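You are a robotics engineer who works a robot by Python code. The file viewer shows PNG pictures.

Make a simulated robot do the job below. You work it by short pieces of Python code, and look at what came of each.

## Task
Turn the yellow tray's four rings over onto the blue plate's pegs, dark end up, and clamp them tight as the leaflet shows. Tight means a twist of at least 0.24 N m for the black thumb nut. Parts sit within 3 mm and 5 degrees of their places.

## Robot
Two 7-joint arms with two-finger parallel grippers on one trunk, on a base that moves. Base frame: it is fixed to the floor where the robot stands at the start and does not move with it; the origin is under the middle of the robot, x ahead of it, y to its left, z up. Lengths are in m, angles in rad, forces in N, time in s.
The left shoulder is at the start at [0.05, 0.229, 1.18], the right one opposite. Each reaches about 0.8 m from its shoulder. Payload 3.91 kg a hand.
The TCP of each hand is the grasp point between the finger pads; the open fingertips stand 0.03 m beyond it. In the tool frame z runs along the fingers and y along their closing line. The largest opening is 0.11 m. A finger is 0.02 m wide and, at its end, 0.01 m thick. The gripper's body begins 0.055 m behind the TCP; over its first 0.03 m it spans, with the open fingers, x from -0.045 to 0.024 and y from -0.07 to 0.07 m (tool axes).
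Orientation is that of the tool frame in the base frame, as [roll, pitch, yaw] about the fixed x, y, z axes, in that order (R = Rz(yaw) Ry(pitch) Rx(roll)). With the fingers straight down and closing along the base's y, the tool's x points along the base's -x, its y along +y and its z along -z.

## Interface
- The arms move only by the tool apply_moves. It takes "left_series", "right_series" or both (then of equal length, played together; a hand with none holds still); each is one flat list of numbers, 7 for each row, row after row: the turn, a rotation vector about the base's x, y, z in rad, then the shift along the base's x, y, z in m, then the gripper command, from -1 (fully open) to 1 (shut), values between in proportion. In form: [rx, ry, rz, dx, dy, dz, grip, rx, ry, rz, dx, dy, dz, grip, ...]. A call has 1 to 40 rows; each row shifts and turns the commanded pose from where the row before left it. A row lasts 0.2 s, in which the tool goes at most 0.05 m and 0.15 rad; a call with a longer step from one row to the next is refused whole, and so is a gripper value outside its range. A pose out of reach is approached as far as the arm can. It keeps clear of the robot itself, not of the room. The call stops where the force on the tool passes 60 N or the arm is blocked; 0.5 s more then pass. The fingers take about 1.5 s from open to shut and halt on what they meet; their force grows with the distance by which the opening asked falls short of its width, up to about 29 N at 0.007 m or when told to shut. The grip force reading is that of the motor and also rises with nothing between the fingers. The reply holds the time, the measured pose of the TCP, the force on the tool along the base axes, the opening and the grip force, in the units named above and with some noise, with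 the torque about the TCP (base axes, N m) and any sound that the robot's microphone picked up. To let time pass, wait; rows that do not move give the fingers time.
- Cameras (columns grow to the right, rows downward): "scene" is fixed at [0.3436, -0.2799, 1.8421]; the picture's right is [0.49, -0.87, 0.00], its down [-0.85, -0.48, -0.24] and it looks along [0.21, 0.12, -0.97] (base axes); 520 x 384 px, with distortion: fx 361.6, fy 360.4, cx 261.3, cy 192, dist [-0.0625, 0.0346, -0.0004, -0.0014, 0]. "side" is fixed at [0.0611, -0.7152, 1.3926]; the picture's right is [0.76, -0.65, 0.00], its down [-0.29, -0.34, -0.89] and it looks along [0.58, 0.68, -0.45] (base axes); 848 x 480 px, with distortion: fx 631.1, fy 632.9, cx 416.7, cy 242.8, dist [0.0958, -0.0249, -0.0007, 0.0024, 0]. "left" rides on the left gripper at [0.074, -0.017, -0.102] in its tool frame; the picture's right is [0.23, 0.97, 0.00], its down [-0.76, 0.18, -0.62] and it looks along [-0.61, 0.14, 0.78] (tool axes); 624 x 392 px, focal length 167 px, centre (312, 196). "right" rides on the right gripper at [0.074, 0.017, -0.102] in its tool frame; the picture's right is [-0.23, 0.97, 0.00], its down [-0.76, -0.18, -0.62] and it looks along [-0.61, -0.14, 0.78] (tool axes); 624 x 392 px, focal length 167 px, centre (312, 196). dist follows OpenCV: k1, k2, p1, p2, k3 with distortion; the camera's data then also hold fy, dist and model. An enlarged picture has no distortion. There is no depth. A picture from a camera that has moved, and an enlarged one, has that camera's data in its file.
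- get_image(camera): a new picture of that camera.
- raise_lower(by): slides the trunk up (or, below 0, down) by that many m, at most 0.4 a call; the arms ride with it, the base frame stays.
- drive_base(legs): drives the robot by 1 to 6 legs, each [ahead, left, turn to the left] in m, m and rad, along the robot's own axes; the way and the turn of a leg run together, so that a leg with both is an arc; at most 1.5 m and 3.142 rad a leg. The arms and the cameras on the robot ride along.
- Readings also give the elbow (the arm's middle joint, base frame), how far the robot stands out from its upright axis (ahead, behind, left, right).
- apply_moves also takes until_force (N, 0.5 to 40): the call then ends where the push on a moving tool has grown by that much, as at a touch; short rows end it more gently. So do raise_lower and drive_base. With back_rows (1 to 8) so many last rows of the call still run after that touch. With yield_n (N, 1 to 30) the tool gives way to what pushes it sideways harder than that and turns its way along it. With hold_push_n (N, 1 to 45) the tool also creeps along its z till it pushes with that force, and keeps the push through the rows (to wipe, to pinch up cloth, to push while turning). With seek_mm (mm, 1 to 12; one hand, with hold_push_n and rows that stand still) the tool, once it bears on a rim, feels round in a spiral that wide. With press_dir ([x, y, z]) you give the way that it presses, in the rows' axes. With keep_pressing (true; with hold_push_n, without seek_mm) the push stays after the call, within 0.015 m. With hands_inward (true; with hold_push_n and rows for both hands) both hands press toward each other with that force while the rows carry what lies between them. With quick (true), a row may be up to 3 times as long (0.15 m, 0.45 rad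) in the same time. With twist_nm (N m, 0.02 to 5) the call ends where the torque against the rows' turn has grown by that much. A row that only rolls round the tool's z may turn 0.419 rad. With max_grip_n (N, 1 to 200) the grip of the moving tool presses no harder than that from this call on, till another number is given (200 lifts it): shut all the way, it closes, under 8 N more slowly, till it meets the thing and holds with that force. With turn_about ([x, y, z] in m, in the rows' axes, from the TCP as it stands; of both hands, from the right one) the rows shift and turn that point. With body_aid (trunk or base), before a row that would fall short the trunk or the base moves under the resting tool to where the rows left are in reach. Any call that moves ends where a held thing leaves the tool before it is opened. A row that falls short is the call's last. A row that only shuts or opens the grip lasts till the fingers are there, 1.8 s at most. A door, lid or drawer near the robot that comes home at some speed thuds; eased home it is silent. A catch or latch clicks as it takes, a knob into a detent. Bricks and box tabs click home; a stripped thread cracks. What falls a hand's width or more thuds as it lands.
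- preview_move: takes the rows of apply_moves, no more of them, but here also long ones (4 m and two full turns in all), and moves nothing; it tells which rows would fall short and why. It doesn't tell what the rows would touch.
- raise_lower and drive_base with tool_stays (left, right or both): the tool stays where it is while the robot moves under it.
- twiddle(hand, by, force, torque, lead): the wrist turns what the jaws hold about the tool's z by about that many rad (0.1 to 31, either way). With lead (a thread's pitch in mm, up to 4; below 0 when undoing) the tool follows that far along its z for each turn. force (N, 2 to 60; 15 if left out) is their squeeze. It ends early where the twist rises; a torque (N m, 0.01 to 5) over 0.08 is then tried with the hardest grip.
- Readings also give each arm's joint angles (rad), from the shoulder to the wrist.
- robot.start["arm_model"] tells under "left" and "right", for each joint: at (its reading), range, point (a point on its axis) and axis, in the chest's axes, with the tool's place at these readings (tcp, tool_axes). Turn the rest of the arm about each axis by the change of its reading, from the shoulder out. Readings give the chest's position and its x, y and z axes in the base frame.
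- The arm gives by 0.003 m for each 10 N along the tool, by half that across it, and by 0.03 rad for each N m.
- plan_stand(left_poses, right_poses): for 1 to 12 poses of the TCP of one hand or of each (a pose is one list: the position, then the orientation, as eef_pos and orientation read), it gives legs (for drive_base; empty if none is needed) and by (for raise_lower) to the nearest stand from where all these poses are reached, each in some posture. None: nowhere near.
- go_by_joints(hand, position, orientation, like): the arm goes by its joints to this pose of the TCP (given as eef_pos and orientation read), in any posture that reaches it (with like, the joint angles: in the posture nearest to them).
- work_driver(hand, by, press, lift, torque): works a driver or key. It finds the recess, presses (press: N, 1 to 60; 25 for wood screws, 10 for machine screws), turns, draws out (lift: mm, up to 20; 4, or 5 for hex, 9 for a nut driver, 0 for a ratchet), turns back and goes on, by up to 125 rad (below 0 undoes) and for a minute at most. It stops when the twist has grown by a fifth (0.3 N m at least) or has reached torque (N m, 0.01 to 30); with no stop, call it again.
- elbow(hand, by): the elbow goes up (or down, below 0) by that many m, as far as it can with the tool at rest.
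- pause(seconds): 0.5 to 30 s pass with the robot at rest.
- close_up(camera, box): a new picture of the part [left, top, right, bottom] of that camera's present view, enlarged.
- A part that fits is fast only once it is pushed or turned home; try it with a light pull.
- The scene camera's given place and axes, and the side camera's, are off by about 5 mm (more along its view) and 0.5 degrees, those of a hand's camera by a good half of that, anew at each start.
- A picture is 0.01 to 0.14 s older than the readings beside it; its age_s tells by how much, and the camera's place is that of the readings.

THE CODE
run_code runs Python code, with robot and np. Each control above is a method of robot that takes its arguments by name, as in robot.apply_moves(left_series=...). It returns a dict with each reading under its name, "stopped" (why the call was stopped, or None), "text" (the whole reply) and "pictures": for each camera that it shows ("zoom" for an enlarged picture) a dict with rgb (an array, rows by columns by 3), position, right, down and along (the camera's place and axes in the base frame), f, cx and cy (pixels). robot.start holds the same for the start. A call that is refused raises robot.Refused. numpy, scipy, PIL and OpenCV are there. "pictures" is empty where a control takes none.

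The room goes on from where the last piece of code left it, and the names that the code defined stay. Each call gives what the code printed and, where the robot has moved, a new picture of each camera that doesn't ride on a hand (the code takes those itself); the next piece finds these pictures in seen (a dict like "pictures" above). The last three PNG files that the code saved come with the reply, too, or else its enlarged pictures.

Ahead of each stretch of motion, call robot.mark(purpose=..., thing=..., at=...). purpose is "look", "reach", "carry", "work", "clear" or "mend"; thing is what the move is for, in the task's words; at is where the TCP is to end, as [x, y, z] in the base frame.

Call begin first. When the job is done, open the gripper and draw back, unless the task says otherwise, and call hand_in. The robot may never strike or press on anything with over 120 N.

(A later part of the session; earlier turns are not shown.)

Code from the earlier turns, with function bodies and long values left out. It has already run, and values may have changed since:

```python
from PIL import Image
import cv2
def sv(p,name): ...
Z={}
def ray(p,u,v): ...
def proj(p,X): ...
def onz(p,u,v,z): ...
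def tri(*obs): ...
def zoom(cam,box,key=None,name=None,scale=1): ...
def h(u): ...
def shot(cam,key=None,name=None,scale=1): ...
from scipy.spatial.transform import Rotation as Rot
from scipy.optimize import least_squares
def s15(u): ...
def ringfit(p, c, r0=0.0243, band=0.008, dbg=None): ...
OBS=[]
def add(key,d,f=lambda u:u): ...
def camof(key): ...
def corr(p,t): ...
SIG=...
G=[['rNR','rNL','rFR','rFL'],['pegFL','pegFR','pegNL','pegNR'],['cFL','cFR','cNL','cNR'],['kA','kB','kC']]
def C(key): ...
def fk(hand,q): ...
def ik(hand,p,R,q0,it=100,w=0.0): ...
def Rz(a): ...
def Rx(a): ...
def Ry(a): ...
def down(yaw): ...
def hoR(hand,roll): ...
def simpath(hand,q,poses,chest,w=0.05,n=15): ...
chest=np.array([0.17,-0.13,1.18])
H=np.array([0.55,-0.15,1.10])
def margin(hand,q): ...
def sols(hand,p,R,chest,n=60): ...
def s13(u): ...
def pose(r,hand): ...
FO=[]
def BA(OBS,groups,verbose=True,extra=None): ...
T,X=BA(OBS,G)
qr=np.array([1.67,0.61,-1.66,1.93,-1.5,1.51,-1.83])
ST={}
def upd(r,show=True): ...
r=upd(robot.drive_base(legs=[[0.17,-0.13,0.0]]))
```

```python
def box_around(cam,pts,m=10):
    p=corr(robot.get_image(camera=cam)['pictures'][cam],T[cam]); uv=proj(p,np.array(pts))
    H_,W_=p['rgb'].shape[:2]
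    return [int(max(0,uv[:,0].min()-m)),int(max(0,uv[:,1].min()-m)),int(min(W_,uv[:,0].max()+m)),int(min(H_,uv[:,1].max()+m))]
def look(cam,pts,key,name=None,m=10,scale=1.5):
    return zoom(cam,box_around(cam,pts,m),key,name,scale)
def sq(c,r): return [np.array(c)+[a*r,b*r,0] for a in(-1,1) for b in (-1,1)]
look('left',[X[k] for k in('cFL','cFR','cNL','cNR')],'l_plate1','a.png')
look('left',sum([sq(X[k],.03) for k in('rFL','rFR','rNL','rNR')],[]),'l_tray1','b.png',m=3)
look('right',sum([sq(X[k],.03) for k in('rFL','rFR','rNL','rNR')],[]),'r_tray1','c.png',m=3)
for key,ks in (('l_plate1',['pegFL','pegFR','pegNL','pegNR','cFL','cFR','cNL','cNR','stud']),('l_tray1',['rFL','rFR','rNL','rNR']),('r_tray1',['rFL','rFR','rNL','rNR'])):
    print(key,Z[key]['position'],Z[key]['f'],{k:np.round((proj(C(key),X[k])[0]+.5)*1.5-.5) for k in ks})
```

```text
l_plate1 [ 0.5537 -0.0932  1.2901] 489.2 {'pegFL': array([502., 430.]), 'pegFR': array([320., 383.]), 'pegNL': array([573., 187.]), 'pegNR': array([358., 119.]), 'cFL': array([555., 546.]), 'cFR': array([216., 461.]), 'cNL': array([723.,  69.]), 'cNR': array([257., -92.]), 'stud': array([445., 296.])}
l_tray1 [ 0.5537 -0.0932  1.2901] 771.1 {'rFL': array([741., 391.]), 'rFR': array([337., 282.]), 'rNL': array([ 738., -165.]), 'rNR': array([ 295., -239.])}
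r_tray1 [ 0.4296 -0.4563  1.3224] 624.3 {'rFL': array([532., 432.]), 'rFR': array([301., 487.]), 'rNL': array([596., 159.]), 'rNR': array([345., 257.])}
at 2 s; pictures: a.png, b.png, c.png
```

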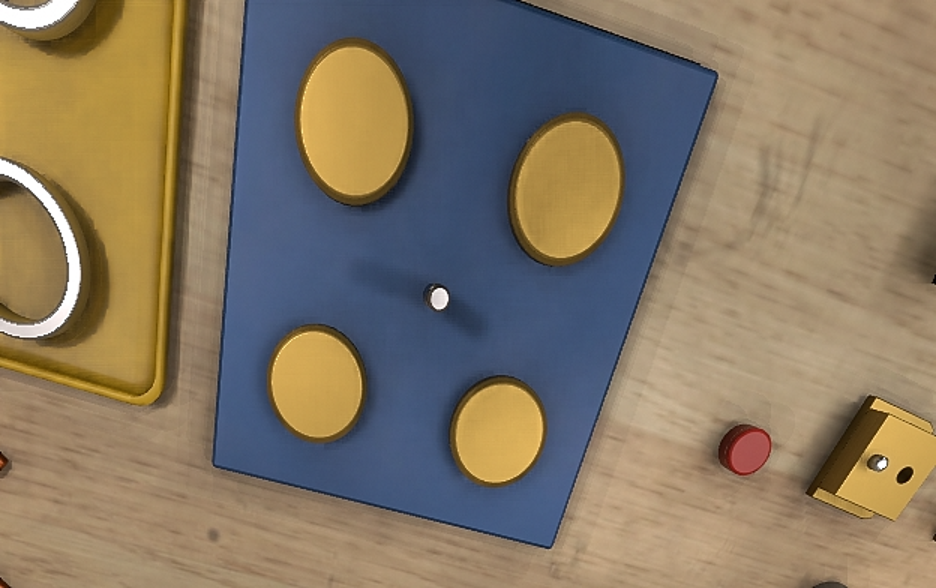

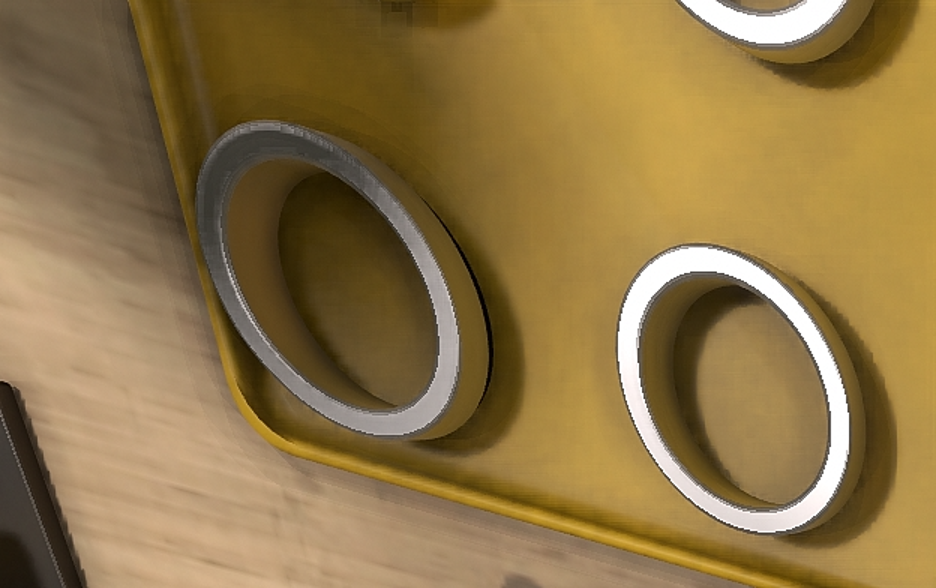

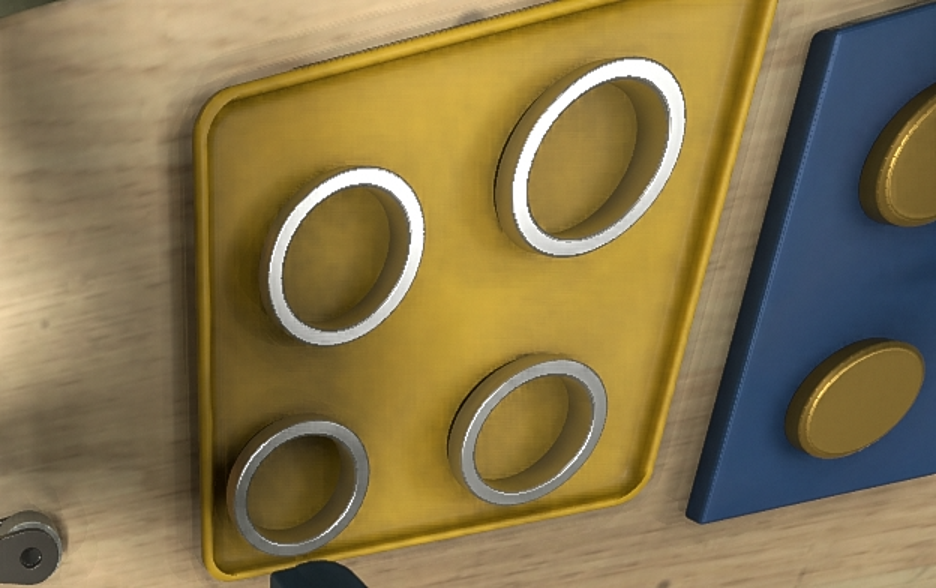

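```python
def planeXY(p,z):
    im=np.asarray(p['rgb']).astype(float); H_,W_,_=im.shape
    u,v=np.meshgrid(np.arange(W_),np.arange(H_))
    d=np.array(p['along'])+np.array(p['right'])*((u-p['cx'])/p['f'])[...,None]+np.array(p['down'])*((v-p['cy'])/p['f'])[...,None]
    o=np.array(p['position']); return im,o+d*((z-o[2])/d[...,2])[...,None]
def pegfit(p,c):
    im,Xw=planeXY(p,c[2]); c=np.array(c,float)
    r=np.linalg.norm(Xw[...,:2]-c[:2],axis=-1); ref=np.median(im[r<0.012],axis=0)
    m=((im[...,0]>ref[0]*0.85)&(im[...,0]>im[...,2]*1.25)&(r<0.027)).astype(np.uint8)
    cs,_=cv2.findContours(m,cv2.RETR_EXTERNAL,cv2.CHAIN_APPROX_NONE); ct=max(cs,key=len)[:,0]
    Q=Xw[ct[:,1],ct[:,0],:2]
    s=least_squares(lambda t:np.linalg.norm(Q-t[:2],axis=1)-t[2],[c[0],c[1],0.019],loss='soft_l1',f_scale=0.0003)
    c[:2]=s.x[:2]; return c,s.x[2],s.fun.std()
OBS=[o for o in OBS if not(o[1].startswith('peg') and o[0] in('sc_plate','l_plate','r_all'))]
for key,ks in (('l_plate1',['pegFL','pegFR','pegNL','pegNR']),('sc_plate',['pegFL','pegFR','pegNL','pegNR']),('l_plate',['pegFL','pegNL','pegNR'])):
    for k in ks:
        p=C(key); c,r_,e=pegfit(p,X[k]); print(key,k,c,round(r_,4),round(e,5)); OBS.append((key,k,*proj(p,c)[0]))
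for key,ks in (('l_tray1',['rFL','rFR']),('r_tray1',['rFL','rFR','rNL','rNR'])):
    for k in ks:
        p=C(key); c,r_,e=ringfit(p,X[k]); print(key,k,c,round(r_,4),e); OBS.append((key,k,*proj(p,c)[0]))
add('l_plate1',{'stud':(438,297),'cFL':(552,547),'cFR':(213,466),'cNL':(717,74),'red':(747,450),'kC':(213,536)},s15)
add('r_tray1',{'cFR':(701,522),'cNR':(833,30)},s15)
# poses per picture: tool pose (mean of both readings) + hand-eye in tool frame
E0={}
for hd,s in(('left',1),('right',-1)):
    al=np.array([-0.607,0.142*s,0.782]); al/=np.linalg.norm(al); rt=np.array([0.2275*s,0.9738,0]); rt-=al*(rt@al); rt/=np.linalg.norm(rt)
    E0[hd]=(np.array([0.074,-0.017*s,-0.102]),np.stack([rt,np.cross(al,rt),al],1))
TP={}  # key -> (time id, hand, tool pos, tool R)
def regtool(key,r,tid):
    hd=camof(key); p=Z[key]; pl,Rl=pose(r,hd)
    B=np.stack([p['right'],p['down'],p['along']],1); Rc=B@E0[hd][1].T
    Rm=Rot.from_matrix([Rl,Rc]).mean().as_matrix()
    pc=np.array(p['position'])-Rm@E0[hd][0]
    TP[key]=((tid,hd),hd,(pl+pc)/2,Rm); return pc-pl,Rot.from_matrix(Rc@Rl.T).as_rotvec()
for k in ['l_tray','l_plate','r_all','l_f1','l_f2','r_f1','r_f2']: print(k,regtool(k,robot.start,0))
for k in ['l_plate1','l_tray1','r_tray1']: print(k,regtool(k,ST,1))
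def campose(key,T,D=None):
    if key not in TP: return corr(Z[key],T[camof(key)])
    tid,hd,pl,Rl=TP[key]
    if D and tid in D: pl=pl+D[tid][:3]; Rl=Rot.from_rotvec(D[tid][3:]).as_matrix()@Rl
    q=dict(Z[key]); q['position']=pl+Rl@E0[hd][0]; q['right'],q['down'],q['along']=(Rl@E0[hd][1]).T
    return corr(q,T[hd])
def toolcam(key,T):
    hd=camof(key); q=dict(Z[key]); q['position']=E0[hd][0]; q['right'],q['down'],q['along']=E0[hd][1].T
    return corr(q,T[hd])
def BA(OBS,groups,verbose=True,extra=None):
    names=sorted({o[1] for o in OBS}); cams=list(SIG); keys={o[0] for o in OBS}
    tids=sorted({TP[k][0] for k in keys if k in TP}); n0=28+6*len(tids)
    X0=[X[n] if n in X else tri(*[(Z[o[0]],o[2],o[3]) for o in OBS if o[1]==n])[0] for n in names]
    def un(x): return {c:x[6*i:6*i+6] for i,c in enumerate(cams)},{t:x[28+6*i:34+6*i] for i,t in enumerate(tids)},{n:x[n0+3*i:n0+3+3*i] for i,n in enumerate(names)}
    def res(x):
        T,D,X=un(x); r=[]; PC={k:campose(k,T,D) for k in keys}
        for key,n,u,v in OBS: r+=list((proj(PC[key],X[n])[0]-[u,v])/1.0)
        x0,w,d,dz=x[24:28]
        for key,hand,pl,Rl,op,sx,sy,u,v in FO:
            r+=list((proj(toolcam(key,T),np.array([x0+sx*(0.01+w),sy*(op/2+d),0.03+dz]))[0]-[u,v])/2.0)
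        r+=[x0/0.0005,w/0.0007,d/0.0007,dz/0.0005]
        for c in cams: r+=list(T[c]/np.array(SIG[c]))
        for t in tids: r+=list(D[t]/np.array([.0008]*3+[.0015]*3))
        for g in groups:
            z=np.array([X[n][2] for n in g]); r+=list((z-z.mean())/0.0002)
        if extra: r+=extra(X)
        return np.array(r)
    s=least_squares(res,np.r_[np.zeros(n0),np.ravel(X0)],loss='soft_l1',x_scale=0.001)
    T,D,Xn=un(s.x); sd=np.sqrt(np.diag(np.linalg.inv(s.jac.T@s.jac))); Ts,_,Xs=un(sd)
    if verbose:
        for c in cams: print(c,T[c],Ts[c])
        for t in tids: print(t,D[t])
        print('finger',s.x[24:28])
        for n in names: print(n,Xn[n],Xs[n])
        rr=s.fun[:2*len(OBS)].reshape(-1,2); print('rms',rr.std(),[(o[0],o[1],np.round(r,1)) for o,r in zip(OBS,rr) if abs(r).max()>1.5])
        print('fing res',np.round(2*s.fun[2*len(OBS):2*len(OBS)+2*len(FO)],1))
    return T,D,Xn
T,D,X=BA(OBS,G)
def C(key): return campose(key,T,D)
```

```text
l_plate1 pegFL [ 0.599  -0.0353  0.9238] 0.0183 0.00021
l_plate1 pegFR [ 0.5994 -0.1152  0.9239] 0.0183 0.00019
l_plate1 pegNL [ 0.5193 -0.0358  0.9239] 0.0184 0.00017
l_plate1 pegNR [ 0.5198 -0.1157  0.9239] 0.0184 0.00017
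sc_plate pegFL [ 0.5972 -0.0334  0.9238] 0.0184 0.00021
sc_plate pegFR [ 0.5977 -0.1135  0.9239] 0.0185 0.00021
sc_plate pegNL [ 0.5174 -0.0339  0.9239] 0.0183 0.00022
sc_plate pegNR [ 0.5179 -0.1139  0.9239] 0.0184 0.00021
l_plate pegFL [ 0.5974 -0.0343  0.9238] 0.0186 0.00044
l_plate pegNL [ 0.5178 -0.0348  0.9239] 0.0185 0.00018
l_plate pegNR [ 0.5182 -0.1144  0.9239] 0.0185 0.00021
l_tray1 rFL [ 0.5839 -0.238   0.921 ] 0.0246 [0.0221 0.0268]
l_tray1 rFR [ 0.5846 -0.3279  0.921 ] 0.0247 [0.022 0.027]
r_tray1 rFL [ 0.5836 -0.2364  0.921 ] 0.0247 [0.0223 0.0269]
r_tray1 rFR [ 0.5846 -0.3269  0.921 ] 0.0247 [0.0223 0.0269]
r_tray1 rNL [ 0.4951 -0.23    0.921 ] 0.0247 [0.0223 0.027 ]
r_tray1 rNR [ 0.5052 -0.3128  0.921 ] 0.0247 [0.0222 0.0271]
l_tray (array([-0.0002,  0.002 ,  0.0028]), array([ 0.0009,  0.0015, -0.0004]))
l_plate (array([-0.0002,  0.002 ,  0.0028]), array([ 0.0009,  0.0015, -0.0004]))
r_all (array([-0.0003, -0.0009, -0.0004]), array([ 0.0018, -0.0023,  0.0001]))
l_f1 (array([-0.0002,  0.002 ,  0.0028]), array([ 0.0009,  0.0015, -0.0004]))
l_f2 (array([-0.0002,  0.002 ,  0.0028]), array([ 0.0009,  0.0015, -0.0004]))
r_f1 (array([-0.0003, -0.0009, -0.0004]), array([ 0.0018, -0.0023,  0.0001]))
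r_f2 (array([-0.0003, -0.0009, -0.0004]), array([ 0.0018, -0.0023,  0.0001]))
l_plate1 (array([0.0002, 0.0005, 0.0026]), array([ 0.0004,  0.0002, -0.0009]))
l_tray1 (array([0.0002, 0.0005, 0.0026]), array([ 0.0004,  0.0002, -0.0009]))
r_tray1 (array([-0.    , -0.0025,  0.002 ]), array([ 0.0015, -0.0011,  0.0011]))
scene [ 0.0044  0.0004 -0.0017 -0.      0.0063 -0.0073] [0.0044 0.0031 0.0023 0.0033 0.0046 0.0022]
side [-0.0003  0.0011 -0.0002  0.0014  0.0002  0.004 ] [0.002  0.0022 0.0021 0.002  0.0021 0.0017]
left [-0.001   0.0018  0.0028 -0.0006  0.0001  0.0008] [0.0004 0.0007 0.0019 0.0029 0.0023 0.0017]
right [ 0.0013  0.0019  0.0017 -0.0013  0.005   0.0032] [0.0005 0.0007 0.0019 0.0027 0.0026 0.0018]
(0, 'left') [ 0.0001  0.     -0.0002  0.0001 -0.0001 -0.0002]
(0, 'right') [ 0.0001  0.0001  0.0004 -0.     -0.0004  0.001 ]
(1, 'left') [-0.0001  0.     -0.0002  0.0002  0.0002 -0.0002]
(1, 'right') [-0.0001  0.      0.      0.0003  0.0002 -0.0006]
finger [ 0.0003 -0.0004  0.0007  0.    ]
cFL [0.6402 0.0091 0.9122] [0.0017 0.001  0.0024]
cFR [ 0.6411 -0.1546  0.9122] [0.0016 0.0008 0.0024]
cNL [0.4766 0.0078 0.9122] [0.0014 0.0009 0.0024]
cNR [ 0.4782 -0.1559  0.9122] [0.0013 0.0007 0.0024]
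cross [ 0.7041 -0.2929  0.9163] [0.0019 0.001  0.0024]
kA [ 0.4391 -0.0675  0.8991] [0.0013 0.001  0.0024]
kB [ 0.6457 -0.3062  0.8992] [0.0017 0.0009 0.0024]
kC [ 0.676  -0.1539  0.8992] [0.0017 0.0008 0.0024]
nut [ 0.731  -0.1297  0.9185] [0.002  0.001  0.0025]
pegFL [ 0.5986 -0.0333  0.9229] [0.0015 0.0008 0.0023]
pegFR [ 0.5993 -0.1132  0.9231] [0.0015 0.0008 0.0023]
pegNL [ 0.5186 -0.0335  0.9231] [0.0014 0.0008 0.0023]
pegNR [ 0.5191 -0.1138  0.923 ] [0.0014 0.0007 0.0023]
rFL [ 0.5836 -0.2365  0.9202] [0.0015 0.0007 0.0023]
rFR [ 0.5845 -0.3268  0.9202] [0.0015 0.0008 0.0023]
rNL [ 0.4952 -0.2301  0.9203] [0.0014 0.0008 0.0023]
rNR [ 0.5053 -0.3127  0.9202] [0.0014 0.0008 0.0023]
red [0.5803 0.0805 0.9123] [0.0016 0.0011 0.0025]
stud [ 0.5589 -0.0737  0.9616] [0.0014 0.0008 0.0023]
rms 0.4885504818113051 [('sd_plate', 'pegFL', array([-0.2, -2.4])), ('l_plate', 'cNL', array([-1.6,  0.9])), ('r_tray1', 'cNR', array([1.4, 2. ]))]
fing res [-0.7  0.1  0.3  0.7  0.4  0.4 -0.1 -1.  -0.8 -1.   1.5 -0.2 -0.2  1.  -0.1  0.1]
at 2 s; pictures: none, as the robot has not moved
```

```python
chest=np.array([0.1664,-0.1280,1.1805])
def gcmd(op): return float(np.clip(1-2*op/0.11,-1,1))
def ss(s): s=np.clip(s,0,1); return s*s*(3-2*s)
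def bez(P,s):
    P=[np.array(p,float) for p in P]
    while len(P)>1: P=[a*(1-s)+b*s for a,b in zip(P[:-1],P[1:])]
    return P[0]
def mkpath(p0,Ra,p1,R1,via=(),rw=(0,1),g0=None,g1=None,gw=(0,1)):
    rv=Rot.from_matrix(R1@Ra.T).as_rotvec(); P=[p0,*via,p1]
    def f(t):
        s=0.5*ss(t)+0.5*t; x=np.clip((t-rw[0])/(rw[1]-rw[0]),0,1); x=0.4*ss(x)+0.6*x
        return bez(P,s),Rot.from_rotvec(rv*x).as_matrix()@Ra,g0+(g1-g0)*np.clip((t-gw[0])/(gw[1]-gw[0]),0,1)
    return f
def rows_of(f,n):
    out=[]; p,R,_=f(0)
    for i in range(1,n+1):
        p2,R2,g=f(i/n); out.append([*Rot.from_matrix(R2@R.T).as_rotvec(),*(p2-p),g]); p,R=p2,R2
    return np.array(out)
def series(fs,vmax=0.04,wmax=0.14,nmin=2):
    for n in range(nmin,41):
        rs={k:rows_of(f,n) for k,f in fs.items()}
        if all(np.linalg.norm(r[:,:3],axis=1).max()<=wmax and np.linalg.norm(r[:,3:6],axis=1).max()<=vmax for r in rs.values()): break
    return {k+'_series':[float(x) for x in r.ravel()] for k,r in rs.items()}
p0,Ra=pose(ST,'right'); hov=X['rNR']+[0,0,0.08]
s=series({'right':mkpath(p0,Ra,hov,down(-45),via=[hov+[0,0,.1]],g0=-1,g1=gcmd(.075))})
print(robot.preview_move(**s)['text'])
p1=hov-[0,0,.06]
s2=series({'right':mkpath(hov,down(-45),p1,down(-45),g0=0,g1=0)})
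s3=series({'right':mkpath(p1,down(-45),np.array([.53,-.18,1.12]),hoR('right',-100),g0=0,g1=0)})
print(robot.preview_move(right_series=s['right_series']+s2['right_series']+s3['right_series'])['text'])
qt,e=ik('right',hov-chest,down(-45),[1.5,.85,-1.65,2.2,-1.7,1.45,-.95]); print(qt,e)
q0=np.array(ST['right_joint angles'])
for t in np.linspace(0,1,11):
    p,R,pts,_=fk('right',q0+(qt-q0)*t); print(round(t,1),p+chest,R[:,2],pts[3]+chest)
```

```text
every row is in reach
every row is in reach
[ 1.6166  0.9546 -1.5844  2.2755 -1.5352  1.5719 -1.0355] 7.696998976001059e-05
0.0 [ 0.5029 -0.4706  1.2194] [-0.0001  0.0001 -1.    ] [ 0.241  -0.6097  1.3595]
0.1 [ 0.4923 -0.5053  1.1933] [ 0.0163  0.0588 -0.9981] [ 0.2171 -0.6312  1.3264]
0.2 [ 0.4854 -0.5227  1.1599] [ 0.0218  0.1264 -0.9917] [ 0.2046 -0.648   1.2885]
0.3 [ 0.4844 -0.5226  1.1238] [ 0.0167  0.1935 -0.981 ] [ 0.2044 -0.6597  1.2494]
0.4 [ 0.4888 -0.5065  1.0899] [ 0.0014  0.2498 -0.9683] [ 0.2162 -0.666   1.2127]
0.5 [ 0.4963 -0.4778  1.0614] [-0.0217  0.2858 -0.958 ] [ 0.2388 -0.6668  1.1821]
0.6 [ 0.504  -0.4408  1.0399] [-0.0472  0.2936 -0.9548] [ 0.2697 -0.6624  1.1604]
0.7 [ 0.5092 -0.4008  1.025 ] [-0.0668  0.2685 -0.9609] [ 0.3059 -0.6529  1.1497]
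0.8 [ 0.5105 -0.3631  1.0147] [-0.0708  0.2092 -0.9753] [ 0.344  -0.6387  1.1511]
0.9 [ 0.5085 -0.3324  1.0069] [-0.0503  0.1179 -0.9917] [ 0.3804 -0.6204  1.1646]
1.0 [ 0.5053 -0.3127  1.0002] [ 0.  0. -1.] [ 0.4117 -0.5984  1.1891]
at 2 s; pictures: scene, side
```

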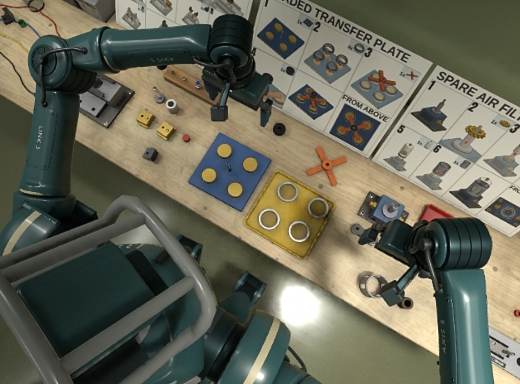

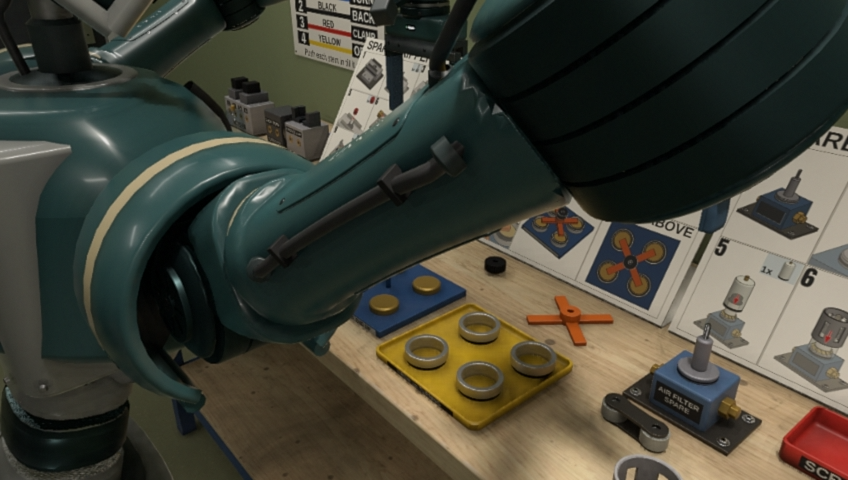

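```python
def eul(R): return [float(a) for a in Rot.from_matrix(R).as_euler('xyz')]
def L(v): return [round(float(a),4) for a in v]
robot.mark(purpose='reach',thing='first ring in the yellow tray',at=L(X['rNR']+[0,0,0.021]))
r=upd(robot.go_by_joints(hand='right',position=L(hov),orientation=eul(down(-45)),like=L(qt)))
look('right',sq(X['rNR'],.035),'r_h1','a.png',m=8)
print(regtool('r_h1',ST,2))
print(ringfit(C('r_h1'),X['rNR']))
shot('right',None,'b.png',1.5);
```

```text
t 6.0 stopped: None
  left [0.6278, -0.0769, 1.1854] [-3.141, 0.001, -3.14] F [0.3, 0.0, 0.9] M [-0.01, -0.03, -0.01] op 0.1103 gf 0.1 q [1.988, 0.326, -1.536, 1.422, -1.199, 1.789, -1.995]
  right [0.5052, -0.3134, 0.9996] [3.141, 0.001, 2.355] F [0.6, -0.2, 0.5] M [0.0, 0.0, 0.04] op 0.1103 gf 0.1 q [1.567, 0.951, -1.532, 2.274, -1.55, 1.6, -1.033]
(array([ 0.0007, -0.0013,  0.0018]), array([-0.0007,  0.0006,  0.001 ]))
(array([ 0.505 , -0.313 ,  0.9202]), np.float64(0.024686311656075058), array([0.0223, 0.0271]))
at 6 s; pictures: scene, side, a.png, b.png
```

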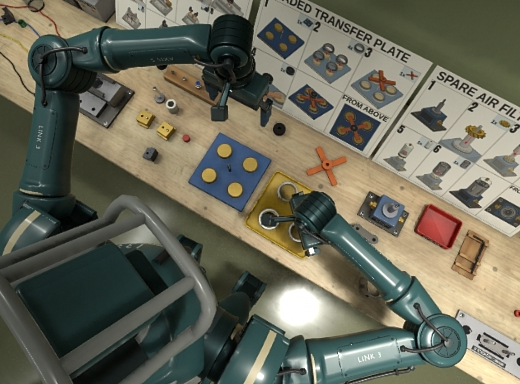

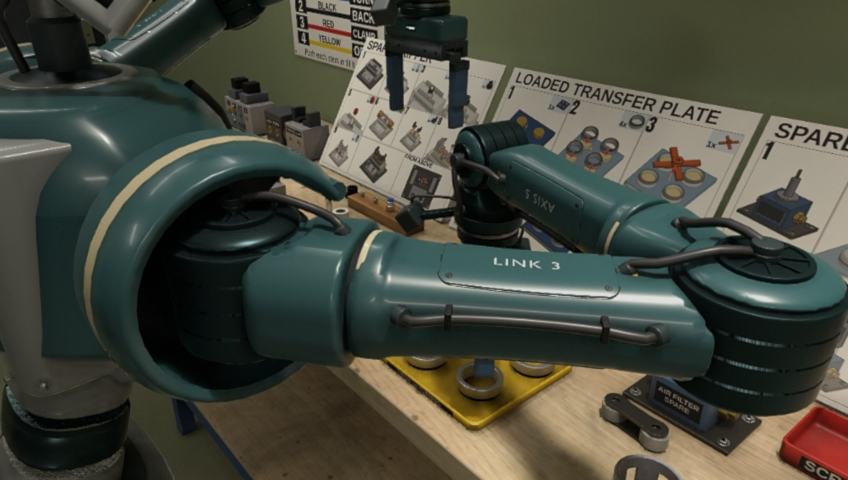

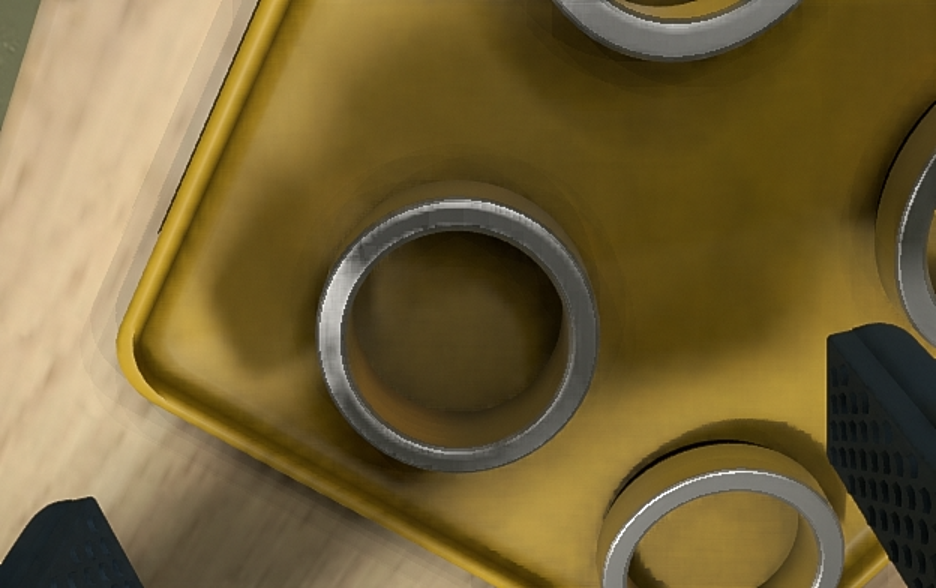

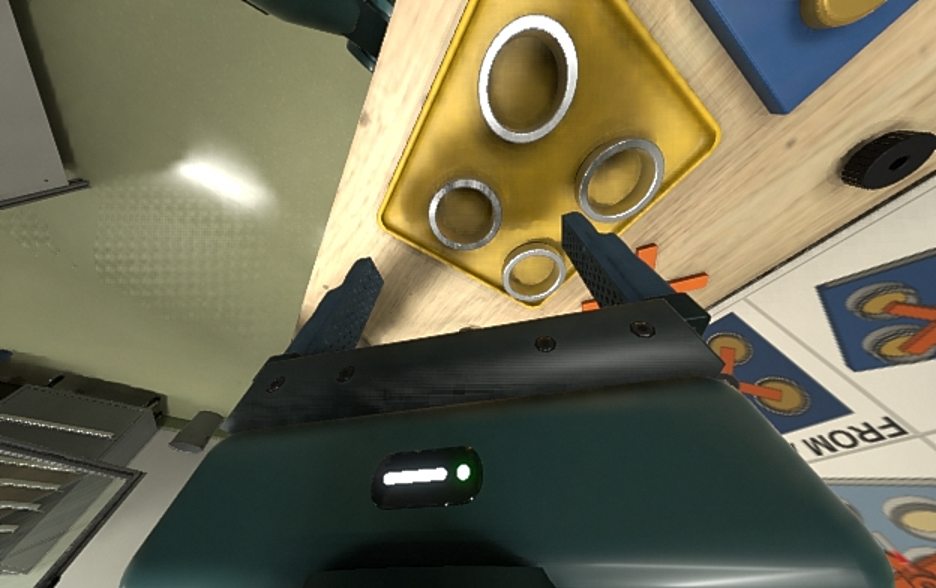

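```python
look('right',sum([sq(X[k],.028) for k in('rFL','rFR','rNL','rNR')],[]),'r_h1b',None,m=3); regtool('r_h1b',ST,2)
for k in ['rFL','rNL','rNR']:
    p=C('r_h1b'); c,r_,e=ringfit(p,X[k]); print(k,c,round(r_,5),e); OBS.append(('r_h1b',k,*proj(p,c)[0]))
T,D,X=BA(OBS,G,verbose=False); print(T['right'],D[(2,'right')]); print({k:X[k] for k in ['rFL','rNL','rNR','rFR','pegFR','stud','kA']})
GR={'left':-1.0,'right':-1.0}
def cur(hd): return pose(ST,hd)
def go(targets,vmax=0.04,wmax=0.14,nmin=2,tail=0,show=True,**kw):
    fs={}
    for hd,t in targets.items():
        p0,Ra=t.get('frm') or cur(hd)
        g1=t.get('g',GR[hd])
        fs[hd]=mkpath(p0,Ra,np.array(t['p'],float),t.get('R',Ra),via=t.get('via',()),rw=t.get('rw',(0,1)),g0=GR[hd],g1=g1,gw=t.get('gw',(0,1)))
    s=series(fs,vmax,wmax,nmin)
    for hd in targets: s[hd+'_series']+=[0,0,0,0,0,0,s[hd+'_series'][-1]]*tail
    if kw.pop('preview',False): print(len(list(s.values())[0])//7,'rows',robot.preview_move(**s)['text']); return
    r=robot.apply_moves(**s,**kw)
    for hd in targets: GR[hd]=s[hd+'_series'][-1]
    return upd(r,show)
def grip(hd,g,n=1,**kw):
    r=robot.apply_moves(**{hd+'_series':[0,0,0,0,0,0,g]*n},**kw); GR[hd]=g; return upd(r)
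gp=X['rNR']+[0,0,0.0205]
if abs(X['rNR'][2]-0.9202)<0.002:
    robot.mark(purpose='reach',thing='first ring in the yellow tray',at=L(gp))
    go({'right':dict(p=gp,R=down(-45),g=gcmd(0.068),gw=(0,0.3),frm=(hov,down(-45)))},vmax=0.014)
    look('right',sq(X['rNR'],.04),'r_g1','a.png',m=8); print(regtool('r_g1',ST,3))
    print(ringfit(C('r_g1'),X['rNR']))
```

```text
rFL [ 0.5833 -0.2369  0.9202] 0.02498 [0.0225 0.0273]
rNL [ 0.495  -0.2305  0.9203] 0.02474 [0.0222 0.027 ]
rNR [ 0.5048 -0.313   0.9202] 0.02465 [0.0223 0.0269]
[ 0.0014  0.0019  0.0014 -0.0011  0.0048  0.0031] [ 0.0001  0.0001  0.      0.     -0.      0.0001]
{'rFL': array([ 0.5833, -0.2366,  0.9205]), 'rNL': array([ 0.4949, -0.2302,  0.9205]), 'rNR': array([ 0.5049, -0.3128,  0.9205]), 'rFR': array([ 0.5842, -0.3269,  0.9205]), 'pegFR': array([ 0.599 , -0.1133,  0.9233]), 'stud': array([ 0.5586, -0.0738,  0.9619]), 'kA': array([ 0.4388, -0.0676,  0.8994])}
t 7.6 stopped: None
  left [0.6278, -0.0767, 1.1857] [-3.141, 0.001, -3.14] F [0.1, 0.2, -1.0] M [-0.02, 0.03, -0.02] op 0.1103 gf 0.1 q [1.988, 0.326, -1.536, 1.422, -1.197, 1.789, -1.995]
  right [0.5048, -0.3128, 0.9399] [3.141, 0.001, 2.355] F [0.2, -1.1, -0.5] M [-0.03, 0.02, 0.02] op 0.0677 gf 0.1 q [1.436, 0.942, -1.614, 2.258, -1.73, 1.504, -1.035]
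(array([ 0.002 , -0.0009,  0.0018]), array([-0.0001,  0.0004,  0.0019]))
(array([ 0.5046, -0.3126,  0.9205]), np.float64(0.024202667083100544), array([0.0214, 0.0262]))
at 8 s; pictures: scene, side, a.png
```

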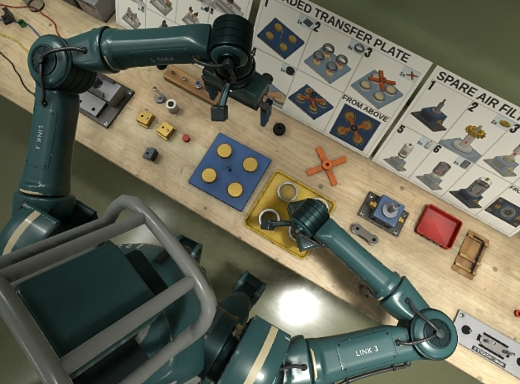

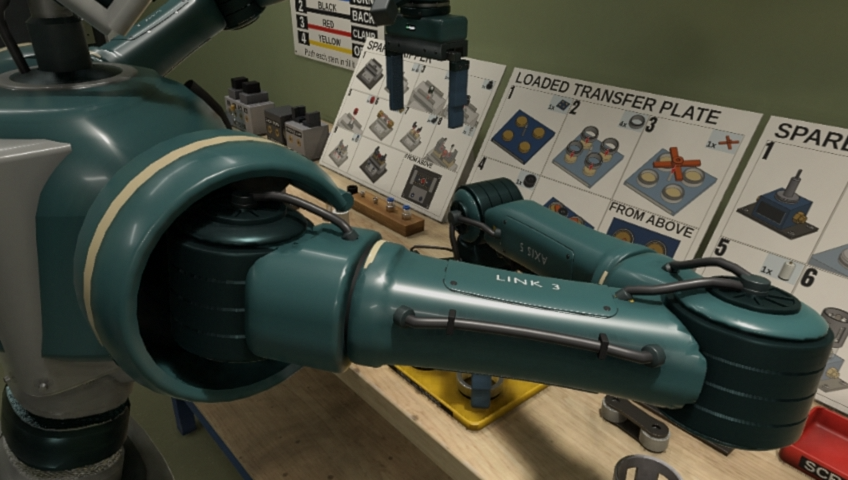

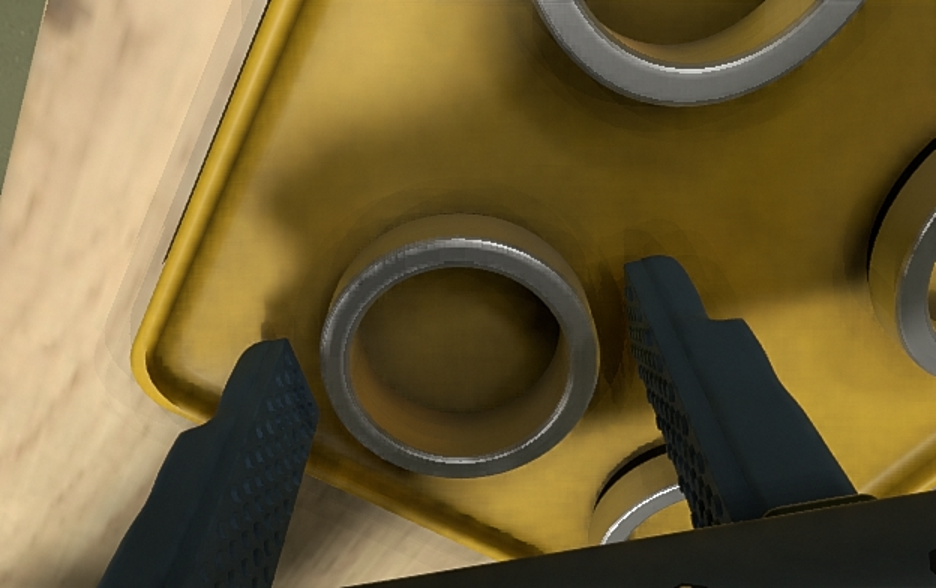

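```python
def circ(c,r,n=72,Rm=np.eye(3)):
    a=np.linspace(0,2*np.pi,n,endpoint=False); return np.array(c)+(np.stack([r*np.cos(a),r*np.sin(a),0*a],1))@Rm.T
def overlay(p,sets,name,scale=1.5):
    im=cv2.resize(np.asarray(p['rgb']).astype(np.uint8),None,fx=scale,fy=scale,interpolation=cv2.INTER_CUBIC).copy()
    cols=[(255,0,0),(0,255,0),(0,255,255),(255,0,255),(255,255,255),(255,128,0)]
    for i,S_ in enumerate(sets):
        for u,v in proj(p,S_):
            if abs(u)<5000 and abs(v)<5000: cv2.circle(im,(int(round(((u+.5)*scale-.5)*8)),int(round(((v+.5)*scale-.5)*8))),10,cols[i%6],-1,cv2.LINE_AA,3)
    Image.fromarray(im).save(name)
def tips(op): return np.array([[0.0003+sx*.0096,sy*(op/2+.0007),.03] for sx in(1,-1) for sy in(1,-1)])
robot.mark(purpose='reach',thing='first ring in the yellow tray',at=L(gp))
grip('right',1.0)
look('right',sq(X['rNR'],.035),'r_g2',None,m=4); print(regtool('r_g2',ST,4))
p=toolcam('r_g2',T); c,r_,e=ringfit(p,[0,0,0.0200]); print(c,r_,e)
overlay(p,[circ(c,0.0272),circ(c,0.0213),circ(c+[0,0,.0115],0.0272),tips(ST['right_opening'])],'a.png',2)
```

```text
t 8.7 stopped: None
  left [0.6278, -0.0767, 1.1857] [-3.141, 0.001, -3.14] F [0.3, -0.7, 0.9] M [-0.03, 0.01, 0.0] op 0.1103 gf 0.1 q [1.988, 0.326, -1.536, 1.422, -1.197, 1.789, -1.995]
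  right [0.505, -0.3121, 0.94] [3.141, 0.001, 2.355] F [0.0, -0.2, 0.3] M [-0.01, 0.02, -0.05] op 0.0539 gf 28.9 q [1.438, 0.944, -1.613, 2.258, -1.728, 1.506, -1.035]
(array([ 0.0011, -0.0015,  0.0018]), array([0.0002, 0.0002, 0.0045]))
[ 0.0017 -0.0001  0.02  ] 0.02390129048659409 [0.0213 0.0262]
at 9 s; pictures: scene, side, a.png
```

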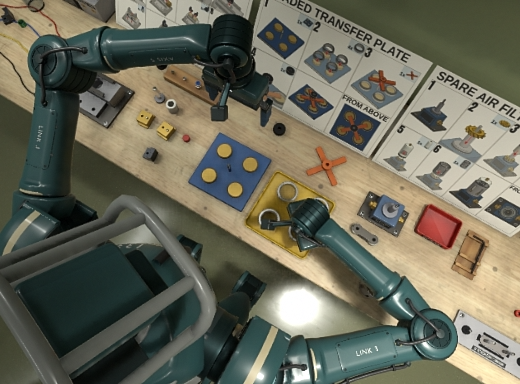

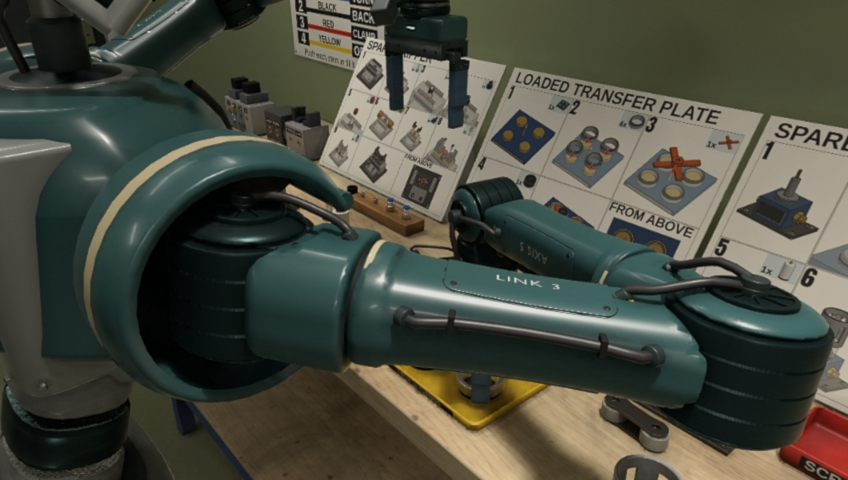

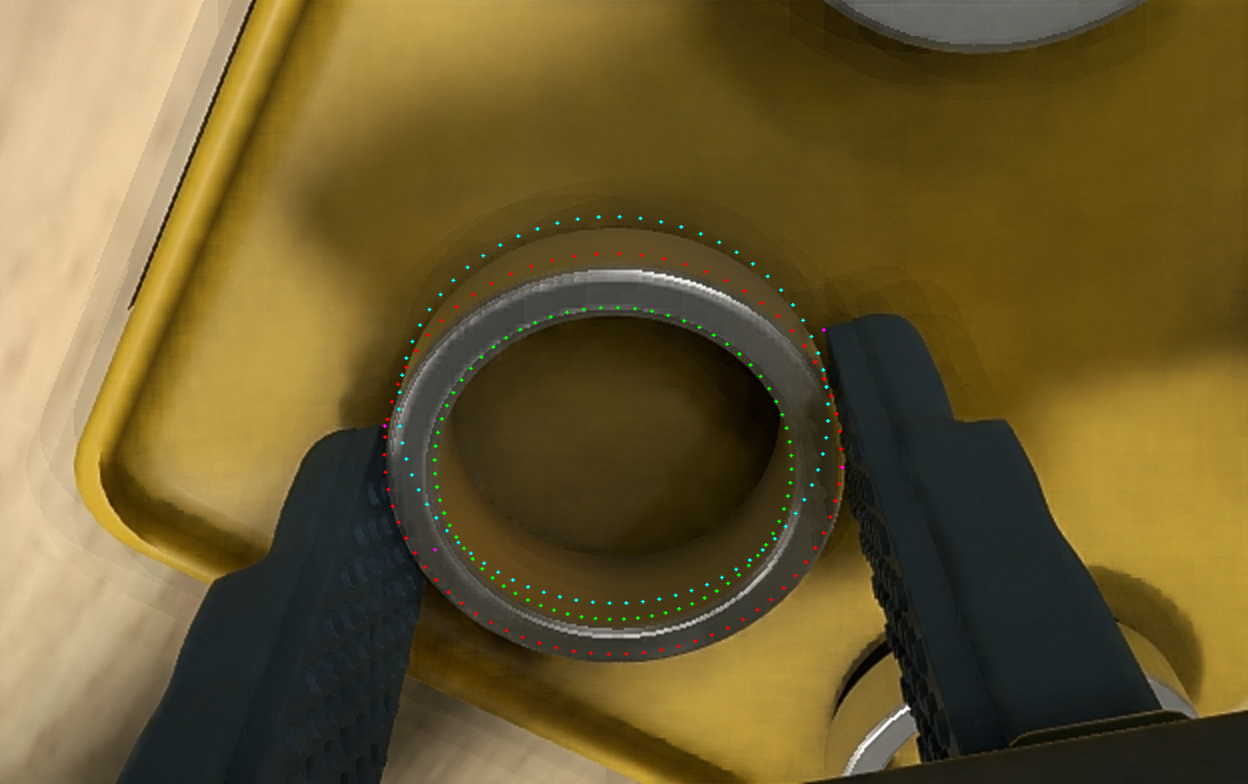

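```python
HR=np.array([0.53,-0.19,1.12]); RHO=hoR('right',-100); LHO=hoR('left',10)
print(RHO,LHO)
HLpre=HR+[0,0.0525+0.045,0]
p0,_=cur('right')
tg={'right':dict(p=HR,R=RHO,via=[p0+[0,0,0.10],HR+[0,-0.05,0]],rw=(0.15,1),g=1.0),
    'left':dict(p=HLpre,R=LHO,via=[np.array([0.58,-0.03,1.15])],g=gcmd(0.072),rw=(0,0.9))}
go(tg,preview=True)
```

```text
[[ 0.1736  0.9848  0.    ]
 [ 0.     -0.      1.    ]
 [ 0.9848 -0.1736 -0.    ]] [[-0.9848 -0.1736  0.    ]
 [-0.      0.     -1.    ]
 [ 0.1736 -0.9848 -0.    ]]
18 rows every row is in reach
at 9 s; pictures: scene, side
```

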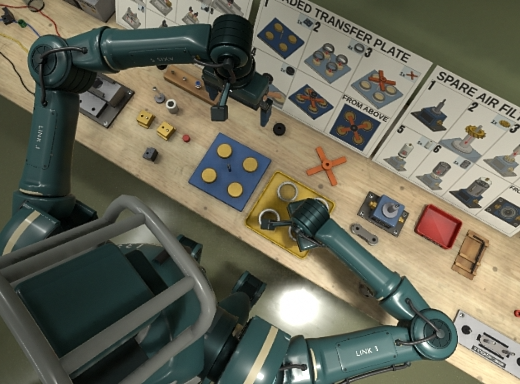

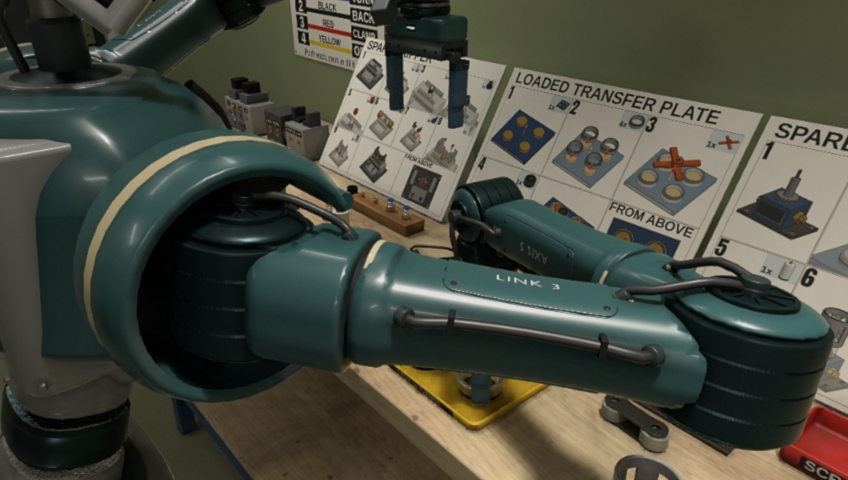

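```python
robot.mark(purpose='carry',thing='first ring, turned over from hand to hand',at=L(HR))
go(tg)
def toolbox(hd,pts,m=6):
    p=dict(f=167.2,cx=312,cy=196,position=E0[hd][0]); p['right'],p['down'],p['along']=E0[hd][1].T
    uv=proj(corr(p,T[hd]),np.array(pts)); return [int(max(0,uv[:,0].min()-m)),int(max(0,uv[:,1].min()-m)),int(min(624,uv[:,0].max()+m)),int(min(392,uv[:,1].max()+m))]
def inframe(hd,other,pt):
    pa,Ra=cur(hd); pb,Rb=cur(other); return (Ra.T@(pb+np.atleast_2d(pt)@Rb.T-pa).T).T
zoom('left',toolbox('left',sq([0,0,.065],.036)),'l_o1'); print(regtool('l_o1',ST,5))
zoom('right',toolbox('right',sq([0,0,.03],.04)),'r_o1'); print(regtool('r_o1',ST,5))
c=inframe('left','right',[0,0,0.0375])[0]; print('dark face in left frame',c)
overlay(toolcam('l_o1',T),[circ(c,0.0255),circ(c,0.0213),circ(c+[0,0,.006],0.0272),circ(c+[0,0,.0175],0.0272),tips(ST['left_opening']),inframe('left','right',tips(ST['right_opening']))],'a.png',2)
overlay(toolcam('r_o1',T),[circ([0,0,.02],0.0272),circ([0,0,.02],0.0213),tips(ST['right_opening']),inframe('right','left',tips(ST['left_opening']))],'b.png',2)
```

```text
t 13.1 stopped: None
  left [0.5309, -0.0932, 1.1197] [-1.567, -0.178, -3.138] F [0.8, -0.7, 0.4] M [0.01, 0.0, -0.01] op 0.0716 gf 0.0 q [0.908, 0.979, -1.026, 2.173, -0.606, 0.525, -2.623]
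  right [0.5308, -0.191, 1.1214] [-1.563, -1.4, -0.009] F [0.5, 0.2, -1.6] M [-0.06, -0.02, 0.03] op 0.0539 gf 28.8 q [1.004, 1.094, -1.134, 2.173, -0.37, 0.562, -1.258]
(array([0.0002, 0.0039, 0.0006]), array([0.0011, 0.0005, 0.0008]))
(array([-0.0017, -0.    , -0.0003]), array([0.0012, 0.    , 0.0011]))
dark face in left frame [ 0.0006 -0.0014  0.0603]
at 13 s; pictures: scene, side, a.png, b.png
```

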